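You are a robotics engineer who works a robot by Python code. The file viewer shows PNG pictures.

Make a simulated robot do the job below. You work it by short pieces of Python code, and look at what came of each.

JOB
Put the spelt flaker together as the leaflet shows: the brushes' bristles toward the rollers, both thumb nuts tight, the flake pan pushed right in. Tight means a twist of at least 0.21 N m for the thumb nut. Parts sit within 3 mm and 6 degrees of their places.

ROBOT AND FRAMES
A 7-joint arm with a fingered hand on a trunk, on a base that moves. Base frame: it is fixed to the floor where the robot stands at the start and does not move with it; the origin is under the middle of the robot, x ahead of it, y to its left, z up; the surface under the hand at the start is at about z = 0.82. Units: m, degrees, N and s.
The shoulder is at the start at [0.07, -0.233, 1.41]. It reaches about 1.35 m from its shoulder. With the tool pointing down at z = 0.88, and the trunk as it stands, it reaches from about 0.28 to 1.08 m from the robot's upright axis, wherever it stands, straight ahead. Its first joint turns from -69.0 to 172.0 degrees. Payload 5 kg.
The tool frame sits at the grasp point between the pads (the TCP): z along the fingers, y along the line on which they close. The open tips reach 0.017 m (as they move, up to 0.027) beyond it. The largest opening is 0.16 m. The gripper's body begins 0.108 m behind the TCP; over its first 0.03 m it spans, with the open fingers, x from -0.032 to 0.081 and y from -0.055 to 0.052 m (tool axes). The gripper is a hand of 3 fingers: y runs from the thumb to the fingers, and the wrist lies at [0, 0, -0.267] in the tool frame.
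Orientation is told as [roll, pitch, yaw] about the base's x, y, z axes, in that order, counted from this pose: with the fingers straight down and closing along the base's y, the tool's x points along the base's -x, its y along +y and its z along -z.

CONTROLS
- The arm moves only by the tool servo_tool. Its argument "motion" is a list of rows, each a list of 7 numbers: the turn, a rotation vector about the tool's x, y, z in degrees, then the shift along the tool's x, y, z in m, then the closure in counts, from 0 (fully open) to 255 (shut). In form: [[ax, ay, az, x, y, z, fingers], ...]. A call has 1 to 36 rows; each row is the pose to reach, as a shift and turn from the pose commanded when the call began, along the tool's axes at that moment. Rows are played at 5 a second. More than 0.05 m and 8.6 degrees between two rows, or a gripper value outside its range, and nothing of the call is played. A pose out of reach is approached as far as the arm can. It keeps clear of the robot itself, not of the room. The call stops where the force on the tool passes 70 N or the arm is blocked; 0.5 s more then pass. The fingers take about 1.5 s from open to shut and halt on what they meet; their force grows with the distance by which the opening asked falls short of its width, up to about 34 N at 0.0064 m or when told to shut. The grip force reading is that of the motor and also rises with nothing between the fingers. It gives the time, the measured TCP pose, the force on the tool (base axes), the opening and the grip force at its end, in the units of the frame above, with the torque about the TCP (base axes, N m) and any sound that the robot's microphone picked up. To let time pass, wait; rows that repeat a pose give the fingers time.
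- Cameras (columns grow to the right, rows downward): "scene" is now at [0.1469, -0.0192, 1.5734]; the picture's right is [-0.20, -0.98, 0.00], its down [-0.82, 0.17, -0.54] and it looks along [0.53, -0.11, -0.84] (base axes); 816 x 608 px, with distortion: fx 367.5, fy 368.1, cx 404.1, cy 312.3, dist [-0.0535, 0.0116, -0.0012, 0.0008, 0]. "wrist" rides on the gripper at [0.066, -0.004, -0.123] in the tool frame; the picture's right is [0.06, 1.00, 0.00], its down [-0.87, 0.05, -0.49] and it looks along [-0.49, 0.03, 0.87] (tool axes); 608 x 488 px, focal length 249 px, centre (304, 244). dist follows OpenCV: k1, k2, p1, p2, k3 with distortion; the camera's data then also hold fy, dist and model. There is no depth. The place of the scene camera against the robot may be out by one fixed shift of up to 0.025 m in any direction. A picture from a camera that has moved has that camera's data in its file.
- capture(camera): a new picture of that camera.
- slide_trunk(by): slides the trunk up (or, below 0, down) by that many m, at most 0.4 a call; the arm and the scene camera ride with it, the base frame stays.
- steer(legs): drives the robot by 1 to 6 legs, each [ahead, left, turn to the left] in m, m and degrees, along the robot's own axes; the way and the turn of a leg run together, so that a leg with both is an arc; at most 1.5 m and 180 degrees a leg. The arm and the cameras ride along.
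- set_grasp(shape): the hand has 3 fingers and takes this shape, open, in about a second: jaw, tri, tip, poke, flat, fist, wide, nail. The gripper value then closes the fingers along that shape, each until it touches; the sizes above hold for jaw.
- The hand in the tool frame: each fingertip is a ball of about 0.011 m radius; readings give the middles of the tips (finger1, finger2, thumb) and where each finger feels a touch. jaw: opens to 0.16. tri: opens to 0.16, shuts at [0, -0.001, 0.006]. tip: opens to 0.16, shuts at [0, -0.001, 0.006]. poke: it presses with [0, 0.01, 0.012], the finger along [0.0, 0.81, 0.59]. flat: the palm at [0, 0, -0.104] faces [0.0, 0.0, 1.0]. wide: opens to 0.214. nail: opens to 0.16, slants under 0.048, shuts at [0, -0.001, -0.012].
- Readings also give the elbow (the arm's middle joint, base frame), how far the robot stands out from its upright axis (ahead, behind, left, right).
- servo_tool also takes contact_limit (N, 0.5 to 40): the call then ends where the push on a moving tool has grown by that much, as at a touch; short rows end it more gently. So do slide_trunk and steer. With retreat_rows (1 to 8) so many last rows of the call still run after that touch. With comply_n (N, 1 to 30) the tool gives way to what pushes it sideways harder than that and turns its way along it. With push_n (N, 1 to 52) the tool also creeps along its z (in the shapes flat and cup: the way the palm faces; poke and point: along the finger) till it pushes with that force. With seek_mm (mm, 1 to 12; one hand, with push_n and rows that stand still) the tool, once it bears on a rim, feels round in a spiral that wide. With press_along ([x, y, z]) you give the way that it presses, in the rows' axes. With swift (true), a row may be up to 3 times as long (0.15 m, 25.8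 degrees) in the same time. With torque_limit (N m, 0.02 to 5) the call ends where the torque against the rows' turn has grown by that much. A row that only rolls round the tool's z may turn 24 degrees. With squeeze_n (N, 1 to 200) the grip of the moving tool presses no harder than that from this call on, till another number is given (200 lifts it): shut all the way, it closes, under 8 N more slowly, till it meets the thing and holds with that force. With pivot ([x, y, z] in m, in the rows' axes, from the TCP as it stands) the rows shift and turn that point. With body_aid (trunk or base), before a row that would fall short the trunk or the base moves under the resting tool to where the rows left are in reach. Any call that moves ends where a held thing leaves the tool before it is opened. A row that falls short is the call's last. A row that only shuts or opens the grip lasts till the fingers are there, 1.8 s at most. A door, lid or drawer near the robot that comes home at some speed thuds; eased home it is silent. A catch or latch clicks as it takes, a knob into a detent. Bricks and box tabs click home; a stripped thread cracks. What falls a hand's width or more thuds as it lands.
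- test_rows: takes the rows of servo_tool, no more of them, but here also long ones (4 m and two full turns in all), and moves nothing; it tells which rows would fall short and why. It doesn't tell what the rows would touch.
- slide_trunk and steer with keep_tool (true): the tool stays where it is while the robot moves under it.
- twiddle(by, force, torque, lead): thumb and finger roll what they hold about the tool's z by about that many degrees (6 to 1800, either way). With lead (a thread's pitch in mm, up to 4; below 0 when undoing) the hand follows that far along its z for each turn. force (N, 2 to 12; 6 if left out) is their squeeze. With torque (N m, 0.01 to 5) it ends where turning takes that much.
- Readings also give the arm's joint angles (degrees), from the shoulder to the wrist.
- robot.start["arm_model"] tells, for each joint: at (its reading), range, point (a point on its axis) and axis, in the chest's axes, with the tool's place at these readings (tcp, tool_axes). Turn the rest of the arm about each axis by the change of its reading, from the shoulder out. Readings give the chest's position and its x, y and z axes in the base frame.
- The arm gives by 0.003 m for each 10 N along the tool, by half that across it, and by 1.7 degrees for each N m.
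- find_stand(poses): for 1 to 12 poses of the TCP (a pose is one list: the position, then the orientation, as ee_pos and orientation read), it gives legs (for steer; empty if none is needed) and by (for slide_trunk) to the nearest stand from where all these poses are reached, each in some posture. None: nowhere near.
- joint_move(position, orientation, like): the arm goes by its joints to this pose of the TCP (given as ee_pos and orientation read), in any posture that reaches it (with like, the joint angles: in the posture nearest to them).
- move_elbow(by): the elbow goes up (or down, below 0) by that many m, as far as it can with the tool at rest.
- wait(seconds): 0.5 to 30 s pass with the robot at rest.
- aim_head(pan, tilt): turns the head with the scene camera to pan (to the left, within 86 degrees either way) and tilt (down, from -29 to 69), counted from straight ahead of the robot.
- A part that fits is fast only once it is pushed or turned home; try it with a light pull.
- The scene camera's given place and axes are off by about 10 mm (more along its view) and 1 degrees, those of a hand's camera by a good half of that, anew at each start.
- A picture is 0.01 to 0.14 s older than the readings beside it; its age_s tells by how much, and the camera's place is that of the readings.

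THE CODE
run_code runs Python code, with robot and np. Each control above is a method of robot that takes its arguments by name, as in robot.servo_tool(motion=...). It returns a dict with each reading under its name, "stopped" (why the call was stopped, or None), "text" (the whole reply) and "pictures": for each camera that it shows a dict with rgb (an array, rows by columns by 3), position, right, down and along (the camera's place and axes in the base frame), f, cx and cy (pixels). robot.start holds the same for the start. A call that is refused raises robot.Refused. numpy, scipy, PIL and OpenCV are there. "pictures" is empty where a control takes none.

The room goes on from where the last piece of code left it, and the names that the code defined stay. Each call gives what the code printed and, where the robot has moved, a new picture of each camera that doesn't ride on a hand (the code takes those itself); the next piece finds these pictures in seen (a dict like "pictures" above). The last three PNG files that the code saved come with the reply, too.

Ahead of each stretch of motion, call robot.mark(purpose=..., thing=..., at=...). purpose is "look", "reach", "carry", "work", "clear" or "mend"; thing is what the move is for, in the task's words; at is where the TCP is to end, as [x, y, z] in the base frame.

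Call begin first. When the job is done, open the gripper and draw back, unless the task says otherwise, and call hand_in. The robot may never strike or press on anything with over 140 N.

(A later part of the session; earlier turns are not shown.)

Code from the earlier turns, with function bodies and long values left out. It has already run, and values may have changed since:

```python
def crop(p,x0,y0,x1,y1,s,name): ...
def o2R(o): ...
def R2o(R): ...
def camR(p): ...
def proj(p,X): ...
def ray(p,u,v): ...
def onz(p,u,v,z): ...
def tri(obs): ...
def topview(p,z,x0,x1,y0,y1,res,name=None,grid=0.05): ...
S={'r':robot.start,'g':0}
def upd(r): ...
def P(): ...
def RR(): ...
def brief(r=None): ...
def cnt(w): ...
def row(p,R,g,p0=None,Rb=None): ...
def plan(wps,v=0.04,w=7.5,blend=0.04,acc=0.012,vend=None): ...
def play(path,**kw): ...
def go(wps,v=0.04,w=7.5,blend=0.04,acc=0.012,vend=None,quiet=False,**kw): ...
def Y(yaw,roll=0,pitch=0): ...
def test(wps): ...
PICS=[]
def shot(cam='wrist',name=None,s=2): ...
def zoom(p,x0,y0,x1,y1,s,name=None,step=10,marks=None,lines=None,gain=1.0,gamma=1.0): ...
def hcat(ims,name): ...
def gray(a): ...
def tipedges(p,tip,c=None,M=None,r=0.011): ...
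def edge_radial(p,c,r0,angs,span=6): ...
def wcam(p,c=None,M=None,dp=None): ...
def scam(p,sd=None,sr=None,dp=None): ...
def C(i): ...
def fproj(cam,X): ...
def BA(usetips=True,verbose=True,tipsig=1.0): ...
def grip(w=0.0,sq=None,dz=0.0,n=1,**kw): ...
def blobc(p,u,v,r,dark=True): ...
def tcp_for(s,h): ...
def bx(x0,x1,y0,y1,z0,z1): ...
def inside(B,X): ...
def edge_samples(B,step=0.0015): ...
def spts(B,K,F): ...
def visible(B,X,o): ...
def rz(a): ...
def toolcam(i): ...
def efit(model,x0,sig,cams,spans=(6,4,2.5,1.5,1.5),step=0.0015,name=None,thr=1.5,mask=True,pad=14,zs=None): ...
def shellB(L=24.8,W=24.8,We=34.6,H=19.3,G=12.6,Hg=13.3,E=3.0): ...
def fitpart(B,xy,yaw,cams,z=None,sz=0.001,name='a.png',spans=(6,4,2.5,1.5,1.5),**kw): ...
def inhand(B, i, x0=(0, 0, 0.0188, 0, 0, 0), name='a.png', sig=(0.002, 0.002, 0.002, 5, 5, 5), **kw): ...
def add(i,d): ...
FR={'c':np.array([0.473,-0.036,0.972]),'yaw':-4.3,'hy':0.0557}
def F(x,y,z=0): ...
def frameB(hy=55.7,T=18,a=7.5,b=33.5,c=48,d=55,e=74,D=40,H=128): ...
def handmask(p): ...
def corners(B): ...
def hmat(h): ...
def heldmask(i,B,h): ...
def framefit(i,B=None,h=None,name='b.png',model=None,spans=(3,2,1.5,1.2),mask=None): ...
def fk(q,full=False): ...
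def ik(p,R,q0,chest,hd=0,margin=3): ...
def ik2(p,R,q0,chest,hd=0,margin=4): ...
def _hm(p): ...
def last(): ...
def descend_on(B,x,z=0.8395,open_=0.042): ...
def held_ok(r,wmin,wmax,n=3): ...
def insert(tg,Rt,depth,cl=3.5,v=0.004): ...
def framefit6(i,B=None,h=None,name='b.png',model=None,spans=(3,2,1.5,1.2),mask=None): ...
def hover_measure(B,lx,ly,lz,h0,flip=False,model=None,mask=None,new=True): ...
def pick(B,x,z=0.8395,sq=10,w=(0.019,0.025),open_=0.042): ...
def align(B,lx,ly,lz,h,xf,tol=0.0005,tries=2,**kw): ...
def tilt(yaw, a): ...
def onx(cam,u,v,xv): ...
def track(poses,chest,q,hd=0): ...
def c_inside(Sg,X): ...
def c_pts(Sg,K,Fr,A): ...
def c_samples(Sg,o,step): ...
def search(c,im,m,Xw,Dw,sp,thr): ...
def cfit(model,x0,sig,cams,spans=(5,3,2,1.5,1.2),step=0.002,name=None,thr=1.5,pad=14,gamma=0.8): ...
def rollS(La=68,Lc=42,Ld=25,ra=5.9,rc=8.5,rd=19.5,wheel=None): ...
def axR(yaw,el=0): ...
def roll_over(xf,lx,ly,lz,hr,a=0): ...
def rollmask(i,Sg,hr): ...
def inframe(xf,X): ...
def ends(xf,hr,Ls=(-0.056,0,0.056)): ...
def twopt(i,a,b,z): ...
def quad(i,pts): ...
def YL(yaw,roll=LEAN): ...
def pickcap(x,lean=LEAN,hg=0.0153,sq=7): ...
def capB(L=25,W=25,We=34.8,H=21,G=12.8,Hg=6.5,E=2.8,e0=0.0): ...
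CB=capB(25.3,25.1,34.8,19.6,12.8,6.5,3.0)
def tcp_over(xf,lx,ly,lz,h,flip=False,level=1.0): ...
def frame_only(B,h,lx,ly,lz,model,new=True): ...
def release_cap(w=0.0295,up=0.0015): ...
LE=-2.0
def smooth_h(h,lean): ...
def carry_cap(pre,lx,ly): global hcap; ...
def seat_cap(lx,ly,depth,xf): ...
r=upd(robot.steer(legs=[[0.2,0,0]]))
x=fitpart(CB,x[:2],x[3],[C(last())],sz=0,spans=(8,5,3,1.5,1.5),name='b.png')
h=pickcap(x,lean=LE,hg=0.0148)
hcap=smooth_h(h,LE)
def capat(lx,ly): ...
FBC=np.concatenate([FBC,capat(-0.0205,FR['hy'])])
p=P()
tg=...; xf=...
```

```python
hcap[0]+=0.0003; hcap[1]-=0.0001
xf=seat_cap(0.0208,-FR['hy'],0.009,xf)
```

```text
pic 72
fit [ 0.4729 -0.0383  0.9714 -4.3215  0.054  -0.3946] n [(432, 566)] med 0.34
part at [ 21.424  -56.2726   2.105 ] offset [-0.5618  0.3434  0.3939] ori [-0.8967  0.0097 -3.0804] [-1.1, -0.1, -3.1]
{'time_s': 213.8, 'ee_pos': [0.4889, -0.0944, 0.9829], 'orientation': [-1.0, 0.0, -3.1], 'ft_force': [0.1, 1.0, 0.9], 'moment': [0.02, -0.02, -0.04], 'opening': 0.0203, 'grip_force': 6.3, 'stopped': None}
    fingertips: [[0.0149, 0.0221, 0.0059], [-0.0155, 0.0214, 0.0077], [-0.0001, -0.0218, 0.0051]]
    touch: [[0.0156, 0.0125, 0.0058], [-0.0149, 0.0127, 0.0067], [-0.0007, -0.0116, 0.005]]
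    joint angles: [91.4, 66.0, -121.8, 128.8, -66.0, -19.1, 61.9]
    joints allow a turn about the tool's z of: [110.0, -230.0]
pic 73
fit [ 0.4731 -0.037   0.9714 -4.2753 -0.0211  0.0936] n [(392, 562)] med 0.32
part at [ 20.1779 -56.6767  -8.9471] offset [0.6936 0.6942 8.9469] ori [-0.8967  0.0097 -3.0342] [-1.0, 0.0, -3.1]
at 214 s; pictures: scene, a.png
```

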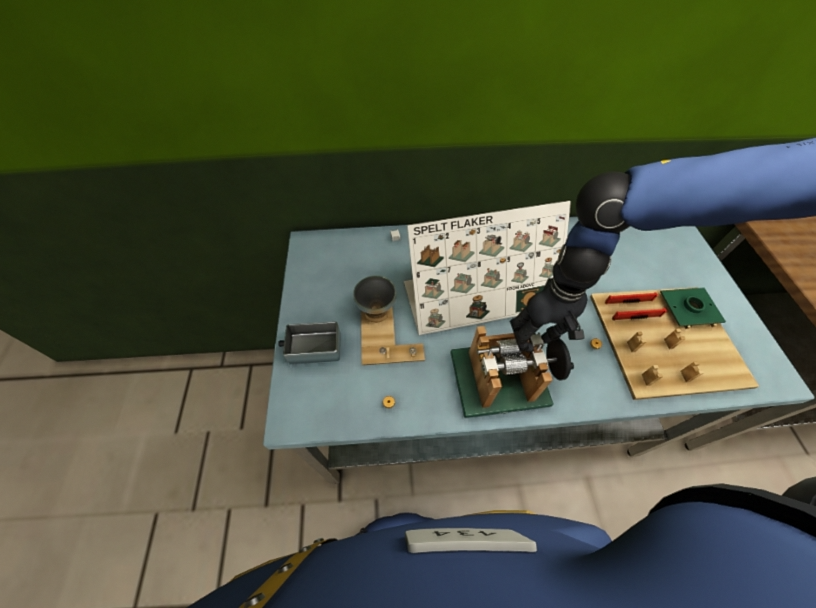

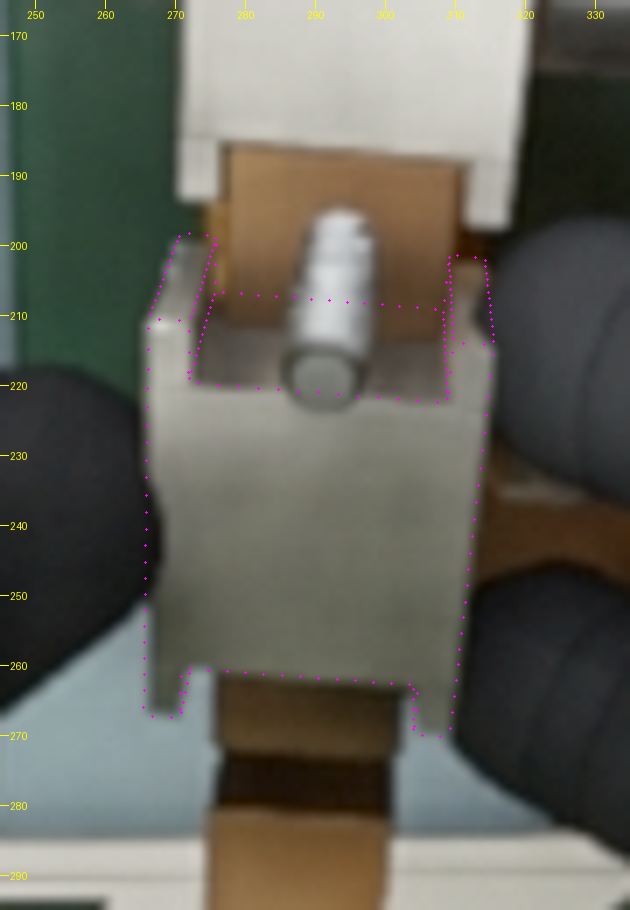

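```python
robot.mark(purpose="clear",thing="bearing cap",at=[0.489,-0.0944,1.06])
release_cap()
```

```text
{'time_s': 214.8, 'ee_pos': [0.4878, -0.0958, 0.9848], 'orientation': [-1.1, 0.0, -3.0], 'ft_force': [0.7, -0.5, -0.1], 'moment': [0.0, 0.01, 0.01], 'opening': 0.0273, 'grip_force': 0.0, 'stopped': None}
    mean force: [-0.01, 0.07, 0.0]
    fingertips: [[0.0156, 0.0266, 0.0075], [-0.015, 0.0249, 0.0064], [-0.0001, -0.0258, 0.005]]
    joint angles: [91.5, 66.0, -121.8, 128.9, -66.2, -19.0, 62.0]
    joints allow a turn about the tool's z of: [110.0, -230.0]
pic 74
at 215 s; pictures: scene, a.png
```

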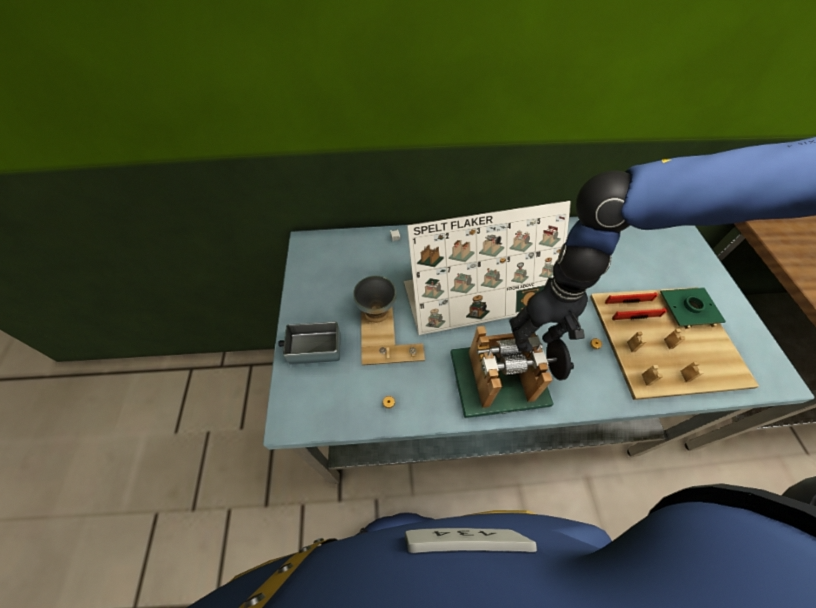

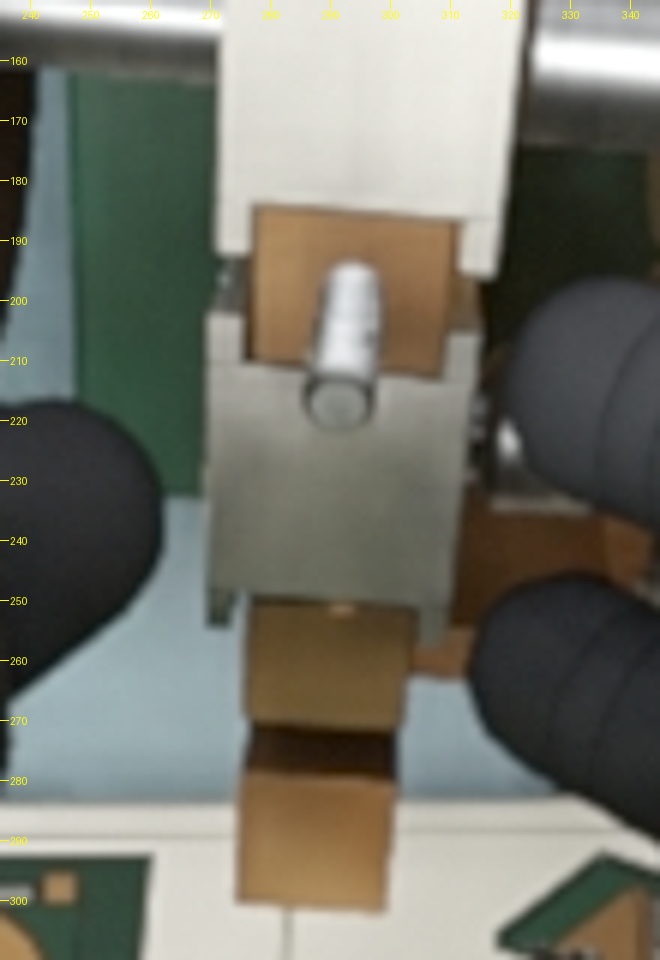

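```python
print(S['r']['stands out'],S['r']['chest position'],S['r']['trunk travel left (down, up)'],S['r']['elbow'])
p=P()
test([([p[0],p[1],1.06],RR()),([0.66,0.1,1.17],YL(0,LE)),([0.92,0.15,1.17],YL(0,LE)),([1.012,0.127,1.0],YL(0,LE)),([1.012,0.127,0.885],YL(0,LE)),([1.012,0.127,0.84],YL(0,LE))])
x4=fitpart(CB,(1.0119,0.1266),0,[C(67)],sz=0,spans=(5,3,1.5,1.5))
```

```text
[0.592, 0.28, 0.28, 0.834] [0.005, 0.2895, 1.539] [-0.929, 0.011] [0.325, -0.4352, 1.5251]
every row is in reach
fingertips at the last pose, as now bent (base frame): [[0.999, 0.153, 0.834], [1.029, 0.152, 0.834], [1.014, 0.101, 0.837]]
fit [ 1.0148  0.1267  0.8205 -2.0765] n [(198, 224)] med 0.31
at 215 s; pictures: scene, a.png
```

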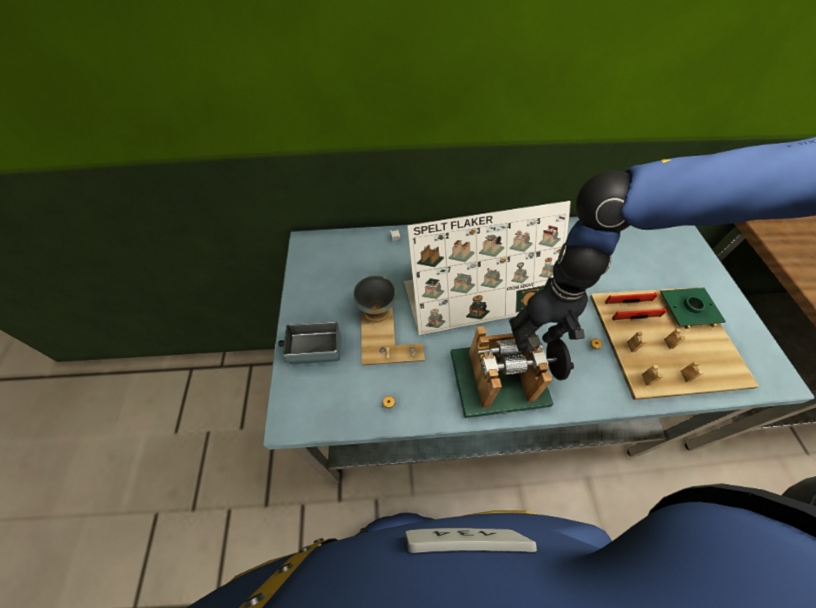

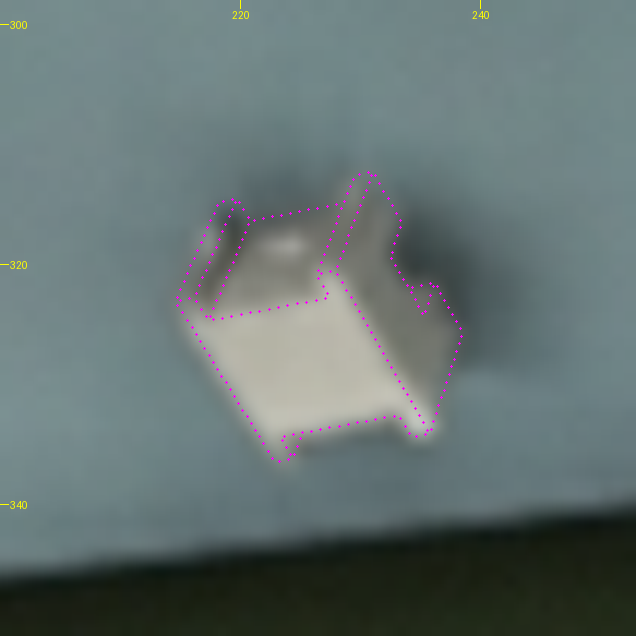

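```python
ch=np.array(S['r']['chest position']); print(S['r']['chest axes'])
q=np.array(S['r']['joint angles'])
poses=[(P(),RR()),([p[0],p[1],1.06],RR()),([0.66,0.1,1.17],YL(0,LE)),([0.92,0.15,1.17],YL(0,LE)),([1.013,0.127,1.0],YL(0,LE)),([1.013,0.127,0.885],YL(0,LE)),([1.013,0.127,0.84],YL(0,LE))]
for dz in (0,-0.03):
    out=track(poses,ch+[0,0,dz],q)
    for e,qq in out:
        pp,Rt_,pts,ax=fk(np.array(qq,float),True); print(e,qq,(pts[[3,5]]+ch+[0,0,dz]).round(3).tolist())
```

```text
[[1.0, -0.0033, -0.0032], [0.0033, 1.0, 0.0053], [0.0031, -0.0053, 1.0]]
0 [98, 68, -119, 133, -73, -13, 66] [[0.31, -0.451, 1.557], [0.488, -0.091, 1.328]]
0 [103, 40, -110, 117, -77, 4, 76] [[0.513, -0.277, 1.631], [0.663, 0.105, 1.432]]
0 [101, 20, -113, 73, -76, 14, 52] [[0.601, -0.103, 1.631], [0.919, 0.167, 1.442]]
0 [88, 9, -122, 42, -67, 20, 38] [[0.628, 0.001, 1.503], [1.014, 0.132, 1.269]]
0 [78, 2, -127, 27, -61, 25, 35] [[0.615, 0.067, 1.403], [1.009, 0.146, 1.144]]
0 [73, -3, -138, 16, -56, 35, 37] [[0.597, 0.111, 1.352], [1.009, 0.141, 1.099]]
0 [101, 69, -118, 134, -75, -10, 67] [[0.3, -0.456, 1.538], [0.491, -0.095, 1.327]]
0 [106, 40, -109, 118, -79, 6, 77] [[0.507, -0.277, 1.625], [0.66, 0.108, 1.44]]
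0 [103, 20, -113, 73, -77, 16, 52] [[0.597, -0.103, 1.619], [0.921, 0.166, 1.442]]
0 [90, 10, -121, 44, -69, 20, 38] [[0.628, -0.009, 1.493], [1.014, 0.13, 1.269]]
0 [81, 5, -125, 32, -63, 23, 36] [[0.621, 0.039, 1.403], [1.013, 0.13, 1.148]]
0 [77, 1, -129, 23, -61, 27, 34] [[0.612, 0.076, 1.363], [1.014, 0.132, 1.11]]
at 215 s; pictures: none, as the robot has not moved
```

```python
FBC=np.concatenate([FBC,capat(0.0205,-FR['hy'])])
p=P()
go([([p[0],p[1],1.04],None,None)],v=0.03,acc=0.008,vend=0.03,quiet=True) if False else None
robot.mark(purpose="reach",thing="bearing cap",at=[1.013,0.127,0.841])
Rg=YL(-1,LE)
go([([p[0],p[1],1.07],None,None),([0.66,0.03,1.175],Rg,cnt(0.042)),([0.95,0.127,1.175],Rg,None),([1.013,0.127,1.05],Rg,None),([1.013,0.127,0.885],Rg,None)],v=0.045,acc=0.008,blend=0.06)
shot('wrist'); x=fitpart(CB,(1.013,0.127),-1,[C(last())],sz=0,spans=(8,5,3,1.5,1.5),name='b.png')
```

```text
{'time_s': 220.4, 'ee_pos': [1.0159, 0.1285, 0.8859], 'orientation': [-1.6, -0.3, -1.1], 'ft_force': [0.1, -0.6, -0.2], 'moment': [-0.03, 0.02, -0.02], 'opening': 0.0425, 'grip_force': 0.0, 'stopped': None}
    fingertips: [[0.0154, 0.0321, 0.0074], [-0.0152, 0.0311, 0.0059], [-0.0002, -0.0332, 0.0054]]
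    joint angles: [80.3, 4.8, -126.3, 32.5, -60.3, 22.6, 38.3]
    joints allow a turn about the tool's z of: [160.0, -220.0]
pic 75
fit [1.0135 0.1266 0.8205 0.0905] n [(194, 207)] med 0.25
at 220 s; pictures: scene, b.png
```

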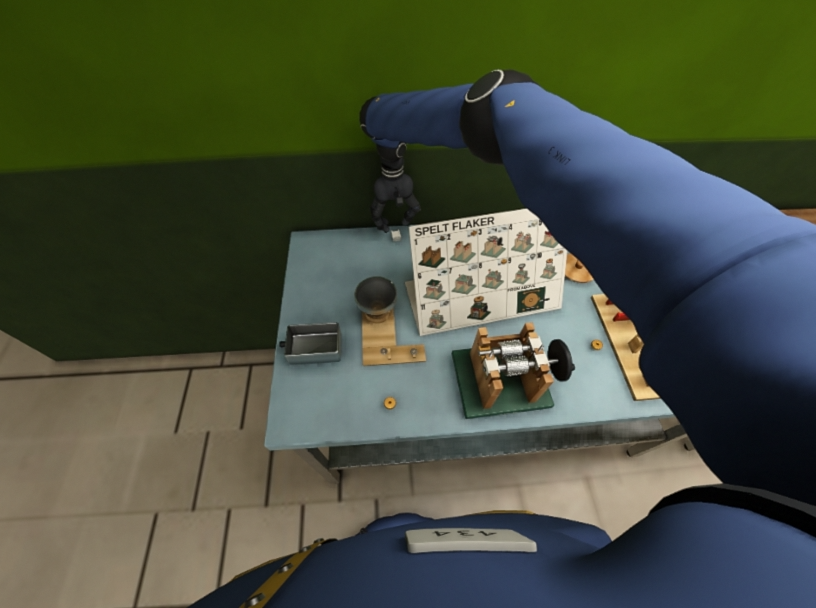

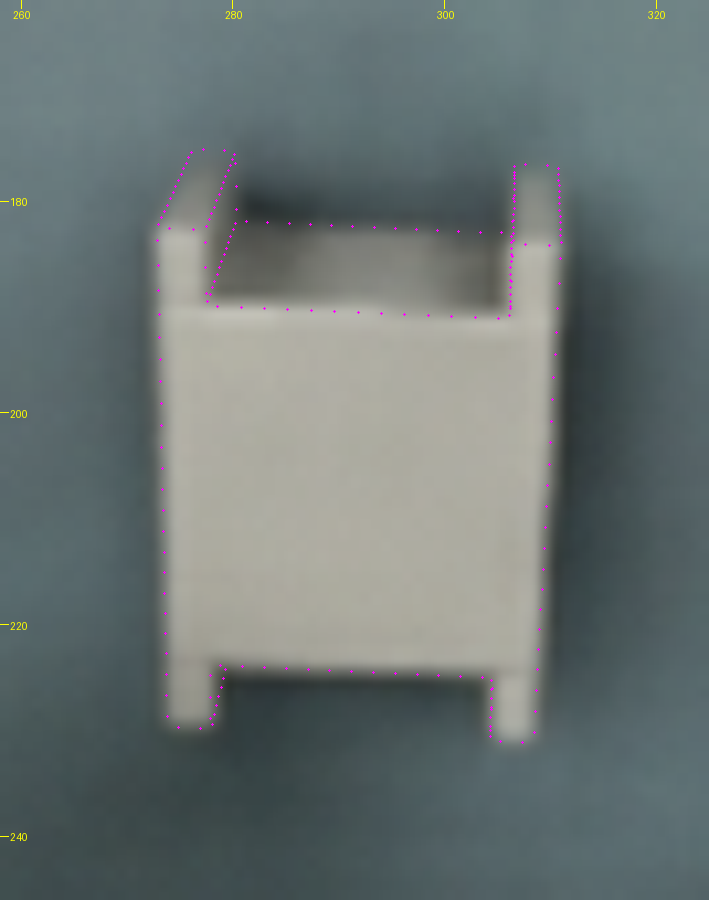

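```python
h=pickcap(x,lean=LE,hg=0.0148); print(h)
```

```text
pic 76
fit [1.0135 0.1276 0.8205 0.2693] n [(169, 184)] med 0.24
remaining mm [-1.6592  0.5263 -0.8313] dyaw 0.3 [0.5, -0.2, -0.7]
pic 77
fit [1.0134 0.1279 0.8205 0.0056] n [(166, 182)] med 0.27
remaining mm [-0.234  -0.1063  0.2687] dyaw 0.0 [0.4, -0.1, 1.0]
{'time_s': 225.6, 'ee_pos': [1.0095, 0.1285, 0.8433], 'orientation': [-2.1, 0.0, 0.0], 'ft_force': [-0.6, -0.1, 0.0], 'moment': [-0.02, -0.04, 0.02], 'opening': 0.0221, 'grip_force': 7.3, 'stopped': None}
    mean force: [-0.06, 0.09, 0.36]
    fingertips: [[0.0148, 0.0206, 0.0063], [-0.0149, 0.0213, 0.0064], [-0.0006, -0.0234, 0.0056]]
    touch: [[0.0146, 0.0108, 0.0069], [-0.0155, 0.0119, 0.0063], [-0.0005, -0.0129, 0.0041]]
    joint angles: [76.6, 2.0, -129.2, 26.2, -58.3, 25.1, 36.4]
    joints allow a turn about the tool's z of: [140.0, -220.0]
pic 78
fit [-0.0003 -0.0013  0.0226 -1.6613 -2.7275 -2.2795] n [(144, 151)] med 0.18
before closing [ 0.0002 -0.0004  0.02   -2.1    -0.0001 -0.0056]
[-0.0003 -0.0013  0.0226 -1.6613 -2.7275 -2.2795]
at 226 s; pictures: scene, a.png
```

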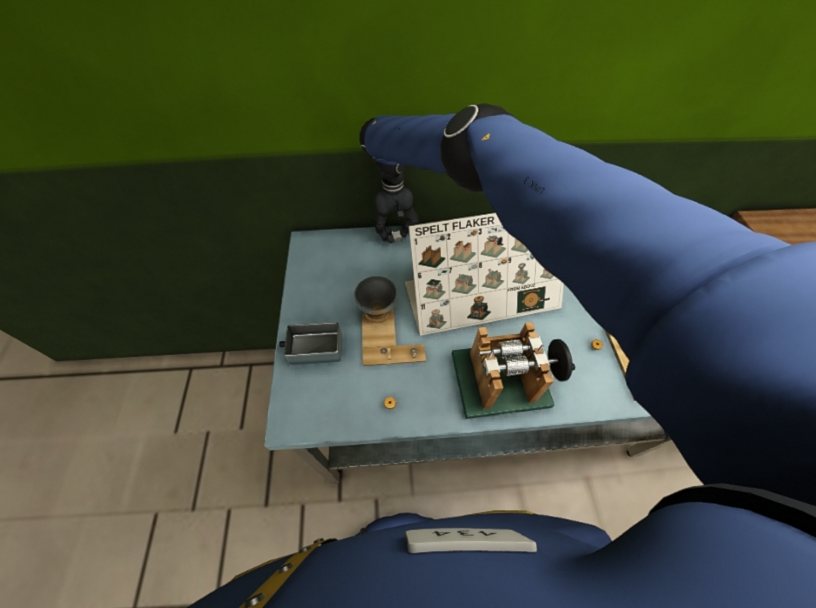

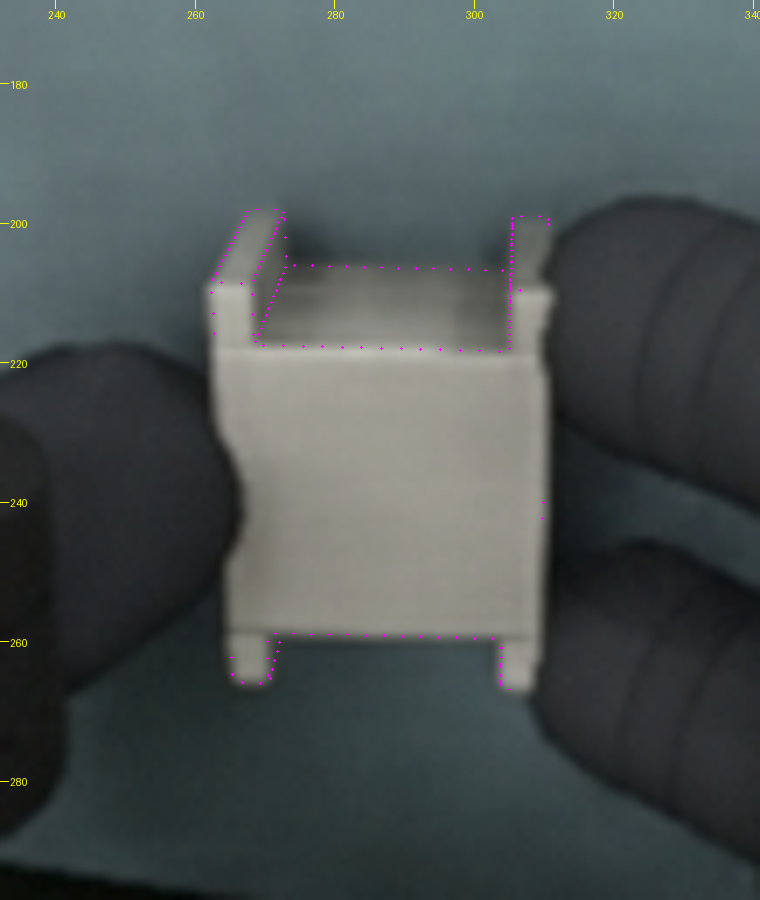

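```python
hcap=smooth_h(h,LE); hcap[2]=0.0225; hcap[3]-=0.6; print(hcap)
p=P()
xf,tg,Rt=carry_cap(lambda tg,Rt:[([p[0],p[1],1.05],None,None),([0.95,0.127,1.185],None,None),([0.66,0.06,1.185],Rt,None),([tg[0],tg[1],1.09],Rt,None)],0.0208,FR['hy'])
print(xf,tg,P())
```

```text
[ 0.0001 -0.0013  0.0225 -2.2613 -1.091  -2.2795]
{'time_s': 232.9, 'ee_pos': [0.4981, 0.0136, 0.999], 'orientation': [-2.1, 0.2, -6.6], 'ft_force': [0.7, -0.2, -0.4], 'moment': [0.03, -0.01, 0.0], 'opening': 0.0221, 'grip_force': 7.2, 'stopped': None}
    fingertips: [[0.0148, 0.0206, 0.0063], [-0.0149, 0.0213, 0.0064], [-0.0006, -0.0234, 0.0056]]
    touch: [[0.0158, 0.0112, 0.008], [-0.016, 0.0134, 0.0055], [0.0005, -0.0125, 0.0047]]
    joint angles: [94.1, 50.2, -124.2, 131.3, -66.4, -18.2, 83.4]
    joints allow a turn about the tool's z of: [90.0, -250.0]
pic 79
fit [ 0.4728 -0.0391  0.9725 -4.4524  0.0821 -0.4172] n [(504, 712)] med 0.33
part at [20.9352 52.3481  3.8465] offset [ 0.1032  3.6229 -1.3462] ori [-2.2625  0.046  -6.7331] [-2.1, 0.2, -6.6]
[ 0.4728 -0.0391  0.9725 -4.4524  0.0821 -0.4172] [0.4982 0.0172 0.9977] [0.4981 0.0136 0.999 ]
at 233 s; pictures: scene, a.png
```

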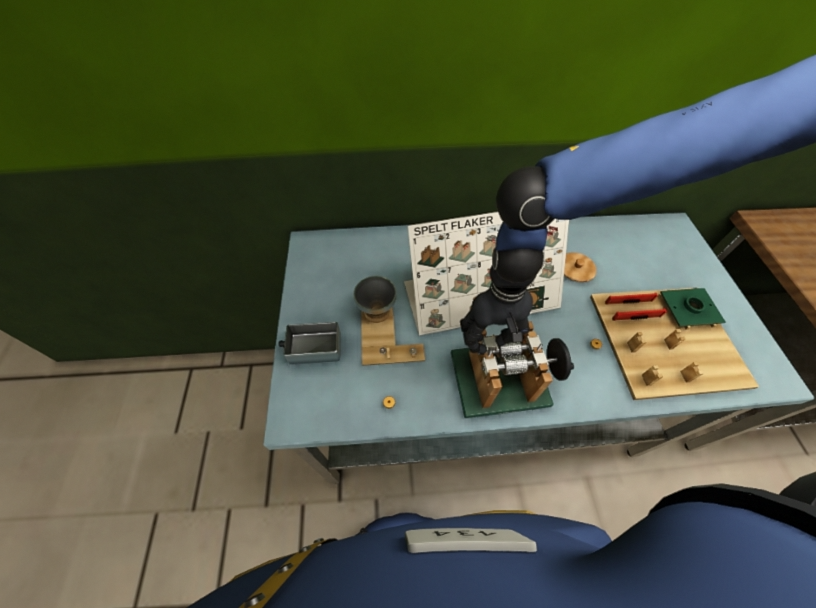

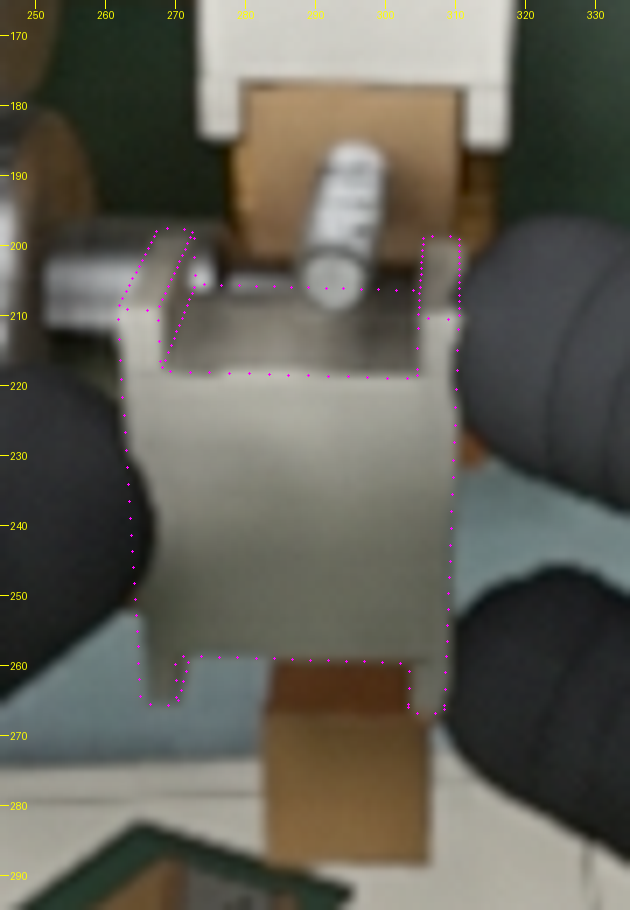

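```python
hcap[0]-=0.0002
xf=seat_cap(0.0207,FR['hy'],0.0095,xf)
```

```text
pic 80
fit [ 0.4715 -0.0375  0.9705 -4.4612 -0.0301 -0.3772] n [(529, 769)] med 0.31
part at [21.8841 56.6945  2.8417] offset [-1.2871 -0.6305 -0.3558] ori [-2.2625  0.046  -6.7419] [-2.1, 0.2, -6.6]
pic 81
fit [ 0.4733 -0.0381  0.9719 -4.4897 -0.0222 -0.3412] n [(534, 753)] med 0.29
part at [20.7241 55.3689  2.1116] offset [-0.0308  0.6012  0.3819] ori [-2.2625  0.046  -6.7704] [-2.1, 0.2, -6.6]
{'time_s': 236.7, 'ee_pos': [0.4976, 0.018, 0.9915], 'orientation': [-2.1, 0.2, -6.6], 'ft_force': [0.4, -0.6, 0.2], 'moment': [0.02, 0.01, 0.01], 'opening': 0.0232, 'grip_force': 7.3, 'stopped': "stopped in row 6: the force on the tool changed by as much as was asked; the commanded pose now lies on the row's line, as far along as the tool got"}
    fingertips: [[0.0152, 0.02, 0.0055], [-0.0152, 0.0221, 0.0054], [-0.0002, -0.0233, 0.0042]]
    touch: [[0.0148, 0.0117, 0.006], [-0.0157, 0.0128, 0.0059], [0.0004, -0.0131, 0.0039]]
    joint angles: [93.2, 49.7, -124.1, 130.9, -66.2, -18.7, 83.5]
    joints allow a turn about the tool's z of: [90.0, -250.0]
    stopped in row 6: the force on the tool changed by as much as was asked; the commanded pose now lies on the row's line, as far along as the tool got
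pic 82
fit [ 0.4727 -0.0386  0.9711 -4.4641 -0.1405 -0.3408] n [(529, 761)] med 0.35
part at [20.3988 56.1908 -2.0142] offset [ 0.2187 -0.2387  2.0103] ori [-2.2625  0.046  -6.7448] [-2.1, 0.2, -6.6]
at 237 s; pictures: scene, a.png
```

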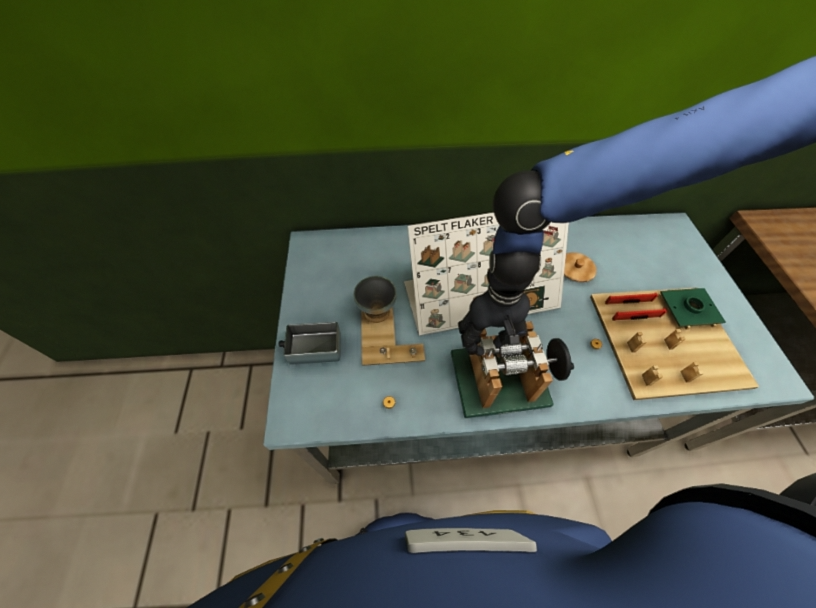

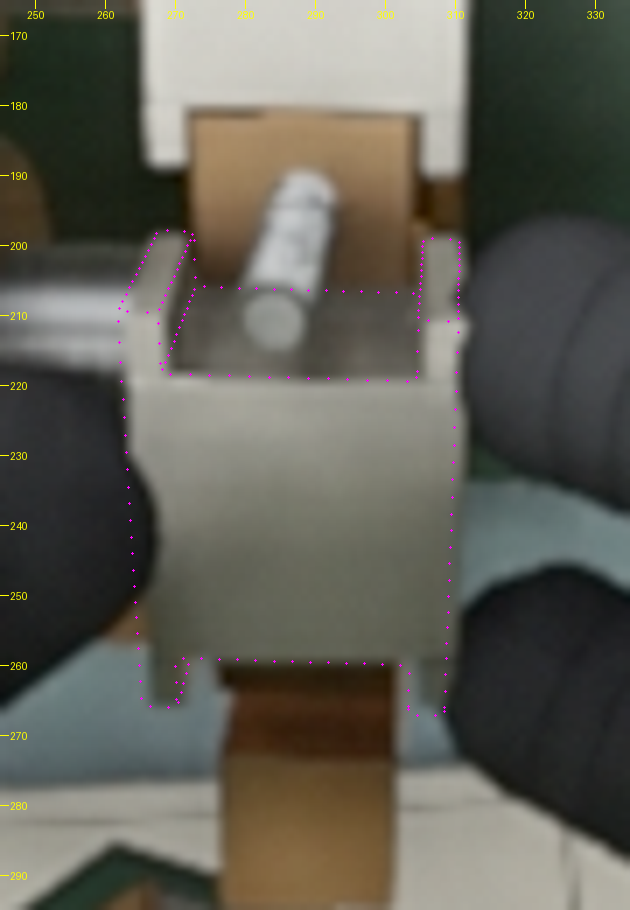

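```python
h2=inhand(CB,last(),x0=hcap,pad=30,spans=(3,2,1.5,1.2),sig=(.001,.001,.0006,2,2,3),name='b.png')
xf,tg,Rt=frame_only(CB,h2,0.0205,FR['hy'],0.0,FBC)
```

```text
fit [ 0.0004 -0.0013  0.0217 -0.0076 -0.6467 -2.812 ] n [(136, 155)] med 0.16
pic 83
fit [ 0.4726 -0.0386  0.9711 -4.4663 -0.1247 -0.36  ] n [(522, 759)] med 0.35
part at [19.8997 56.2744 -1.233 ] offset [ 0.4103 -1.2008  1.3009] ori [-0.0076 -0.0002 -7.2783] [-2.1, 0.2, -6.6]
at 237 s; pictures: b.png, a.png
```

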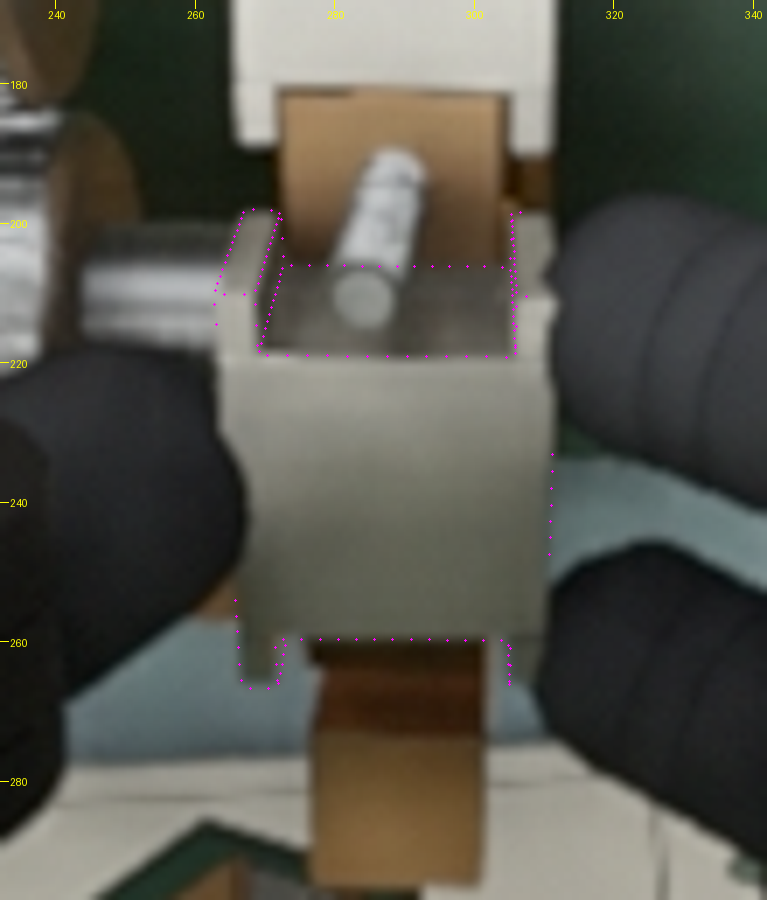

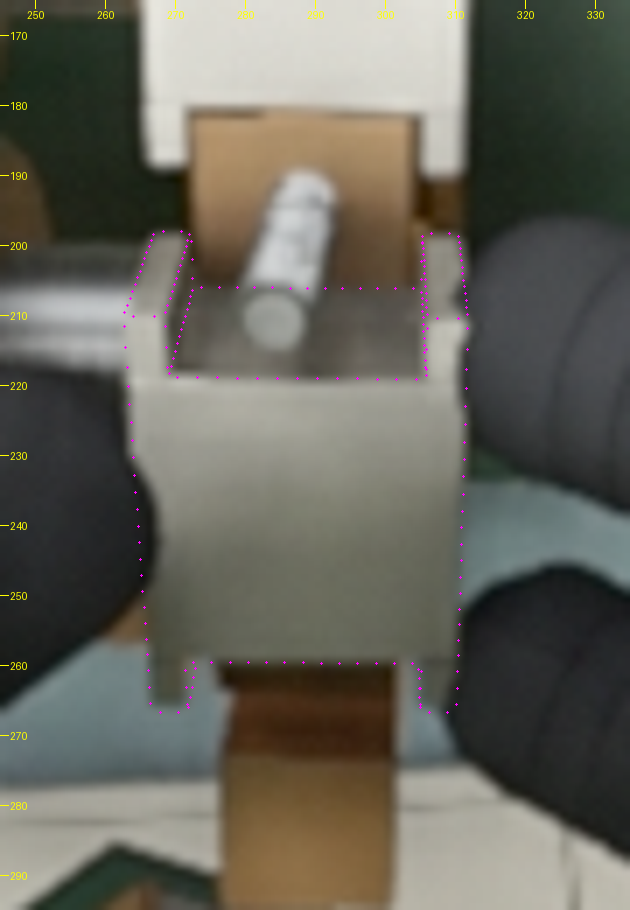

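```python
hcap=h2.copy()
pp=P(); d=rz(-4.4)@np.array([0.0007,-0.0004,0])
r=go([(pp+d+[0,0,0.0003],RR(),None),(pp+d-[0,0,0.008],RR(),None)],v=0.0015,acc=0.001,blend=0.0005,contact_limit=2.2)
xf,tg,Rt=frame_only(CB,hcap,0.0205,FR['hy'],0.0,FBC)
```

```text
{'time_s': 238.0, 'ee_pos': [0.4987, 0.0177, 0.9907], 'orientation': [-2.1, 0.2, -6.6], 'ft_force': [-0.6, 0.1, -0.1], 'moment': [-0.01, -0.03, -0.04], 'opening': 0.0233, 'grip_force': 7.9, 'stopped': "stopped in row 4: the force on the tool changed by as much as was asked; the commanded pose now lies on the row's line, as far along as the tool got"}
    fingertips: [[0.0152, 0.02, 0.0055], [-0.0149, 0.0206, 0.006], [-0.0002, -0.0233, 0.0042]]
    touch: [[0.0148, 0.0107, 0.0066], [-0.0163, 0.013, 0.0062], [-0.0003, -0.013, 0.0035]]
    joint angles: [93.2, 49.7, -124.0, 130.8, -66.2, -18.7, 83.3]
    joints allow a turn about the tool's z of: [90.0, -250.0]
    stopped in row 4: the force on the tool changed by as much as was asked; the commanded pose now lies on the row's line, as far along as the tool got
pic 84
fit [ 0.4729 -0.0381  0.971  -4.4692 -0.0415 -0.4185] n [(533, 771)] med 0.32
part at [20.7627 55.553  -2.0512] offset [-0.401  -0.4156  2.1126] ori [-0.0076 -0.0002 -7.2812] [-2.1, 0.2, -6.6]
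at 238 s; pictures: scene, a.png
```

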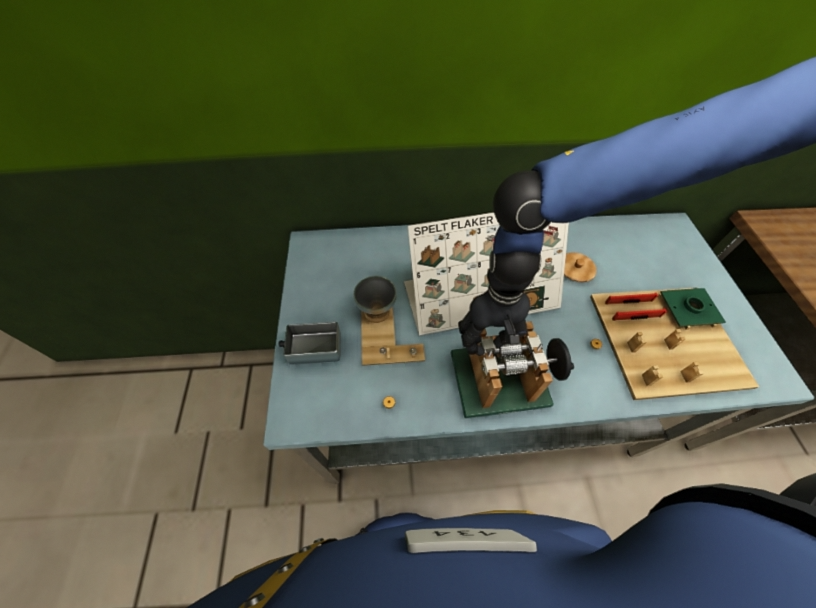

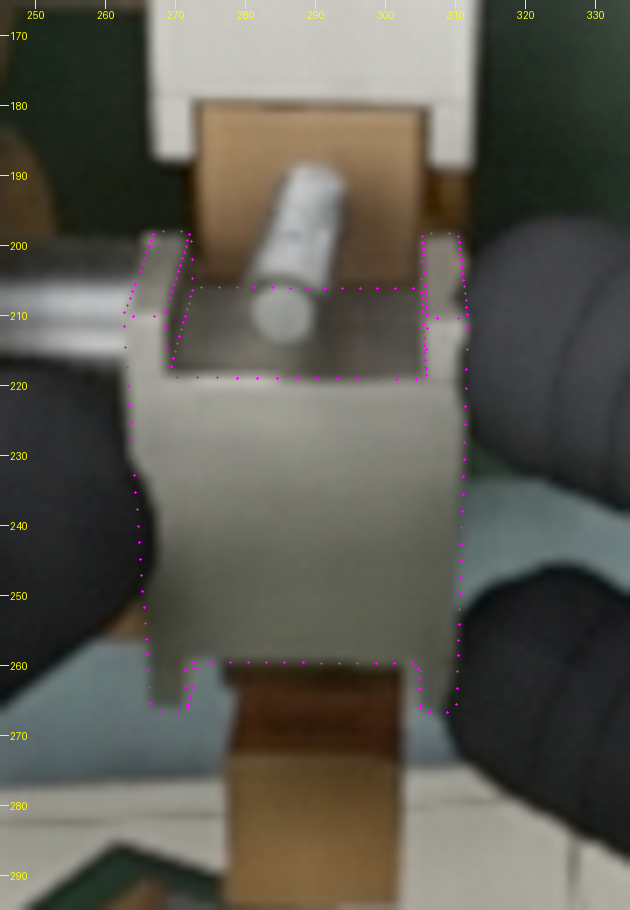

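```python
a=zoom(PICS[84],255,172,322,225,12,gamma=0.7,step=5); b=zoom(PICS[72],255,172,322,225,12,gamma=0.7,step=5); hcat([a,b],'a.png')
a=zoom(PICS[84],255,250,322,300,12,gamma=0.55,step=5); b=zoom(PICS[72],255,250,322,300,12,gamma=0.55,step=5); hcat([a,b],'b.png')
p=shot('scene'); uv=proj(C(last()),P())[0].astype(int); zoom(p,uv[0]-35,uv[1]-30,uv[0]+35,uv[1]+35,12,'c.png',gamma=0.7)
```

```text
pic 85
at 238 s; pictures: a.png, b.png, c.png
```

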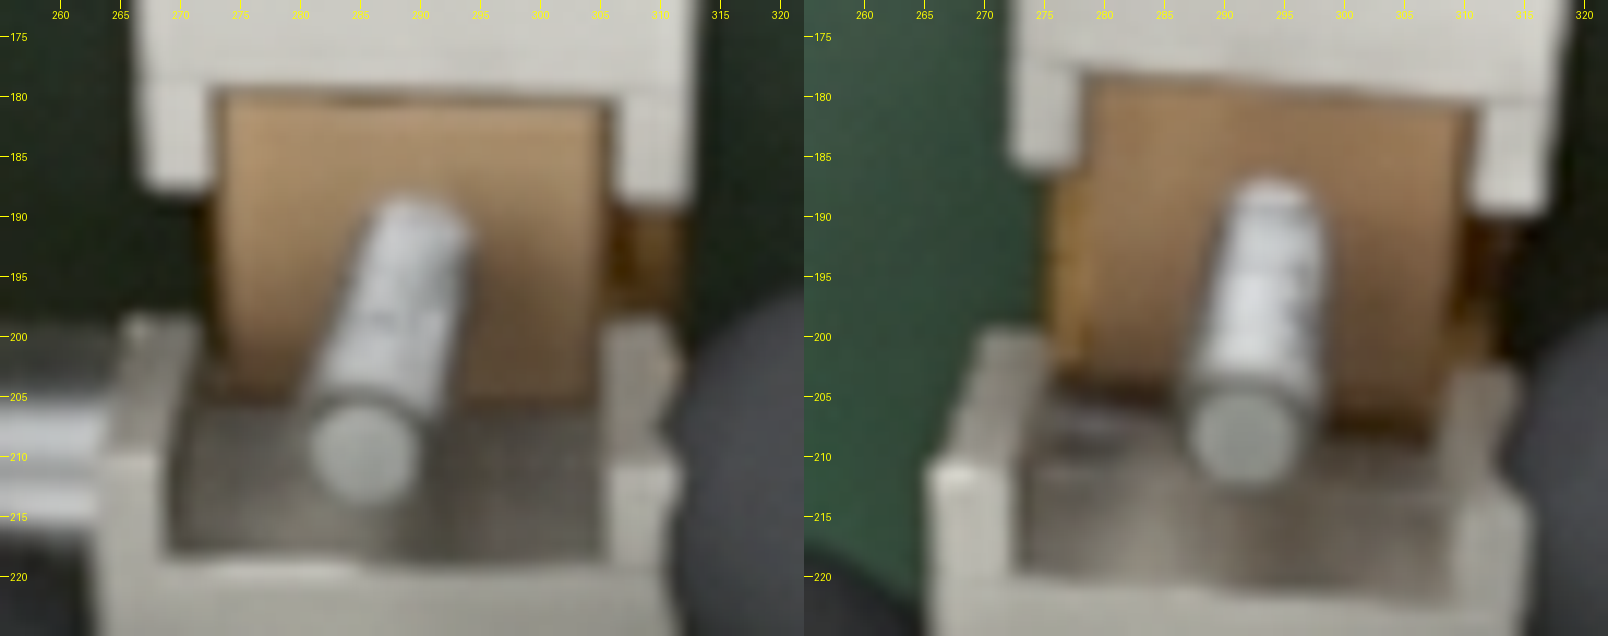

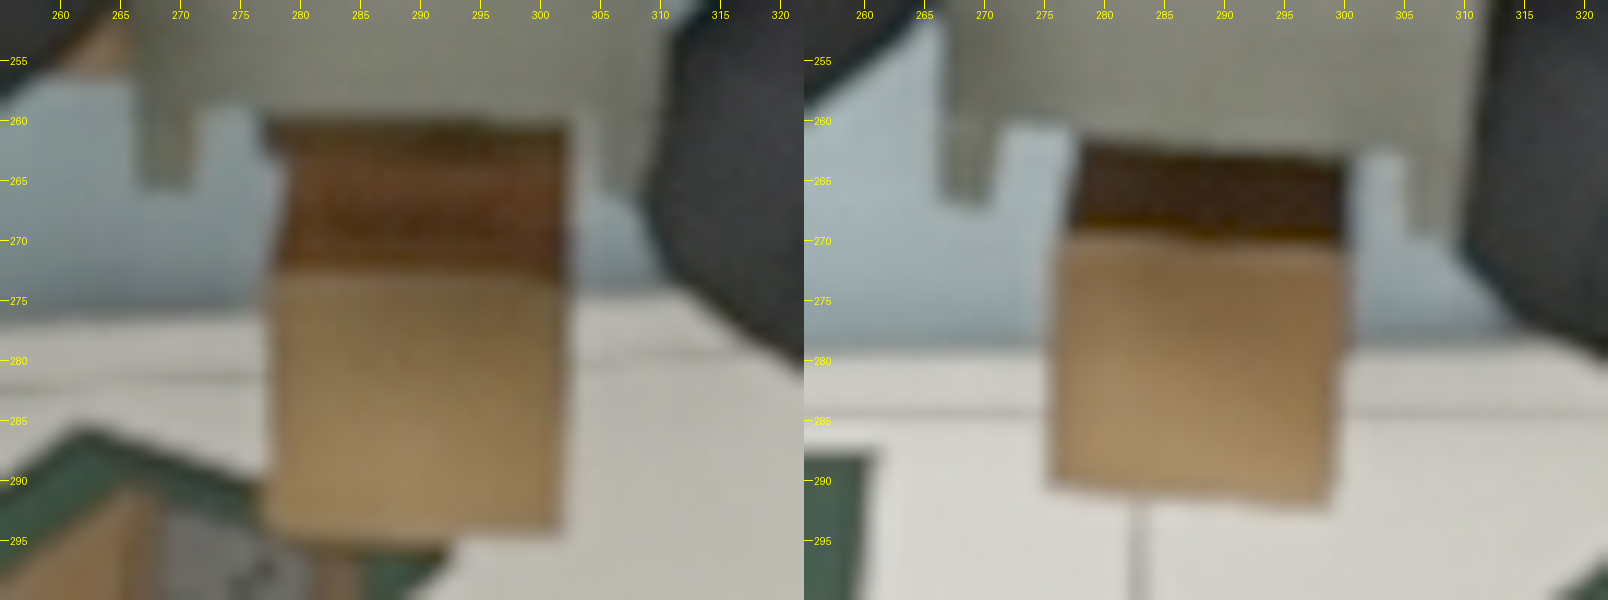

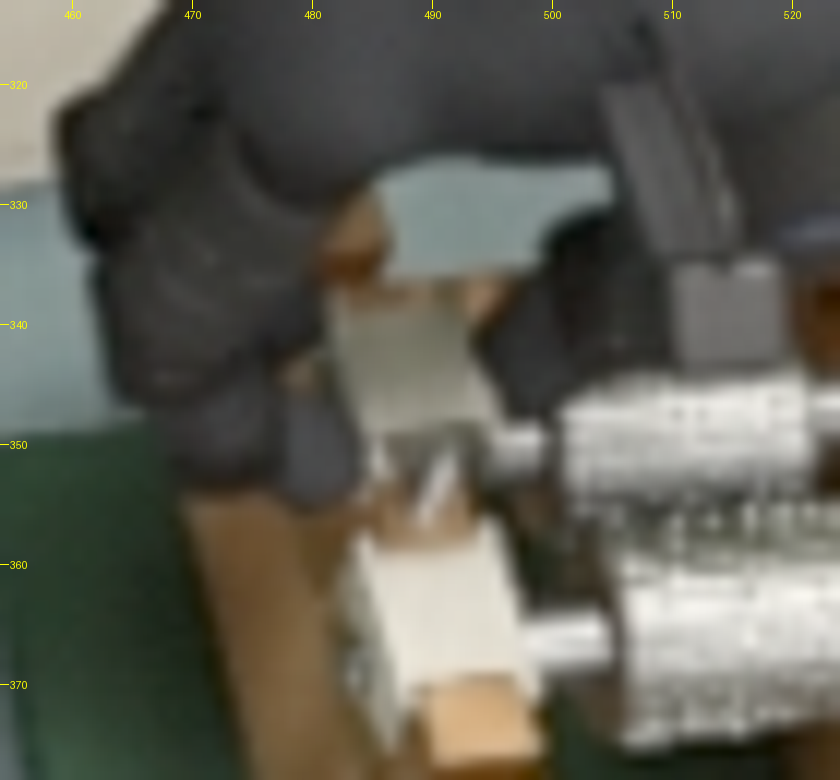

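```python
pp=P(); d=rz(-4.4)@np.array([0.0006,0.0003,0]); Rn=rz(-0.6)@RR()
r=go([(pp+d+[0,0,0.0005],Rn,None),(pp+d-[0,0,0.009],Rn,None)],v=0.0015,acc=0.001,blend=0.0003,contact_limit=2.2)
xf,tg,Rt=frame_only(CB,hcap,0.0205,FR['hy'],0.0,FBC)
```

```text
{'time_s': 239.9, 'ee_pos': [0.4989, 0.0172, 0.9832], 'orientation': [-2.5, 0.3, -7.1], 'ft_force': [-0.2, 0.7, 0.2], 'moment': [-0.01, 0.01, 0.01], 'opening': 0.0233, 'grip_force': 7.3, 'stopped': None}
    fingertips: [[0.0152, 0.02, 0.0055], [-0.0149, 0.0214, 0.0066], [-0.0002, -0.0233, 0.0042]]
    touch: [[0.015, 0.0106, 0.0056], [-0.0162, 0.013, 0.0059], [-0.0002, -0.0135, 0.0044]]
    joint angles: [92.2, 49.1, -124.1, 130.0, -66.1, -19.3, 83.8]
    joints allow a turn about the tool's z of: [90.0, -250.0]
pic 86
fit [ 0.473  -0.039   0.9721 -4.5505 -0.1059 -0.2837] n [(515, 740)] med 0.36
part at [ 20.6354  55.8999 -10.545 ] offset [-0.4102 -0.8927 10.6236] ori [-0.0076 -0.0002 -7.3625] [-2.5, 0.3, -7.1]
at 240 s; pictures: scene, a.png
```

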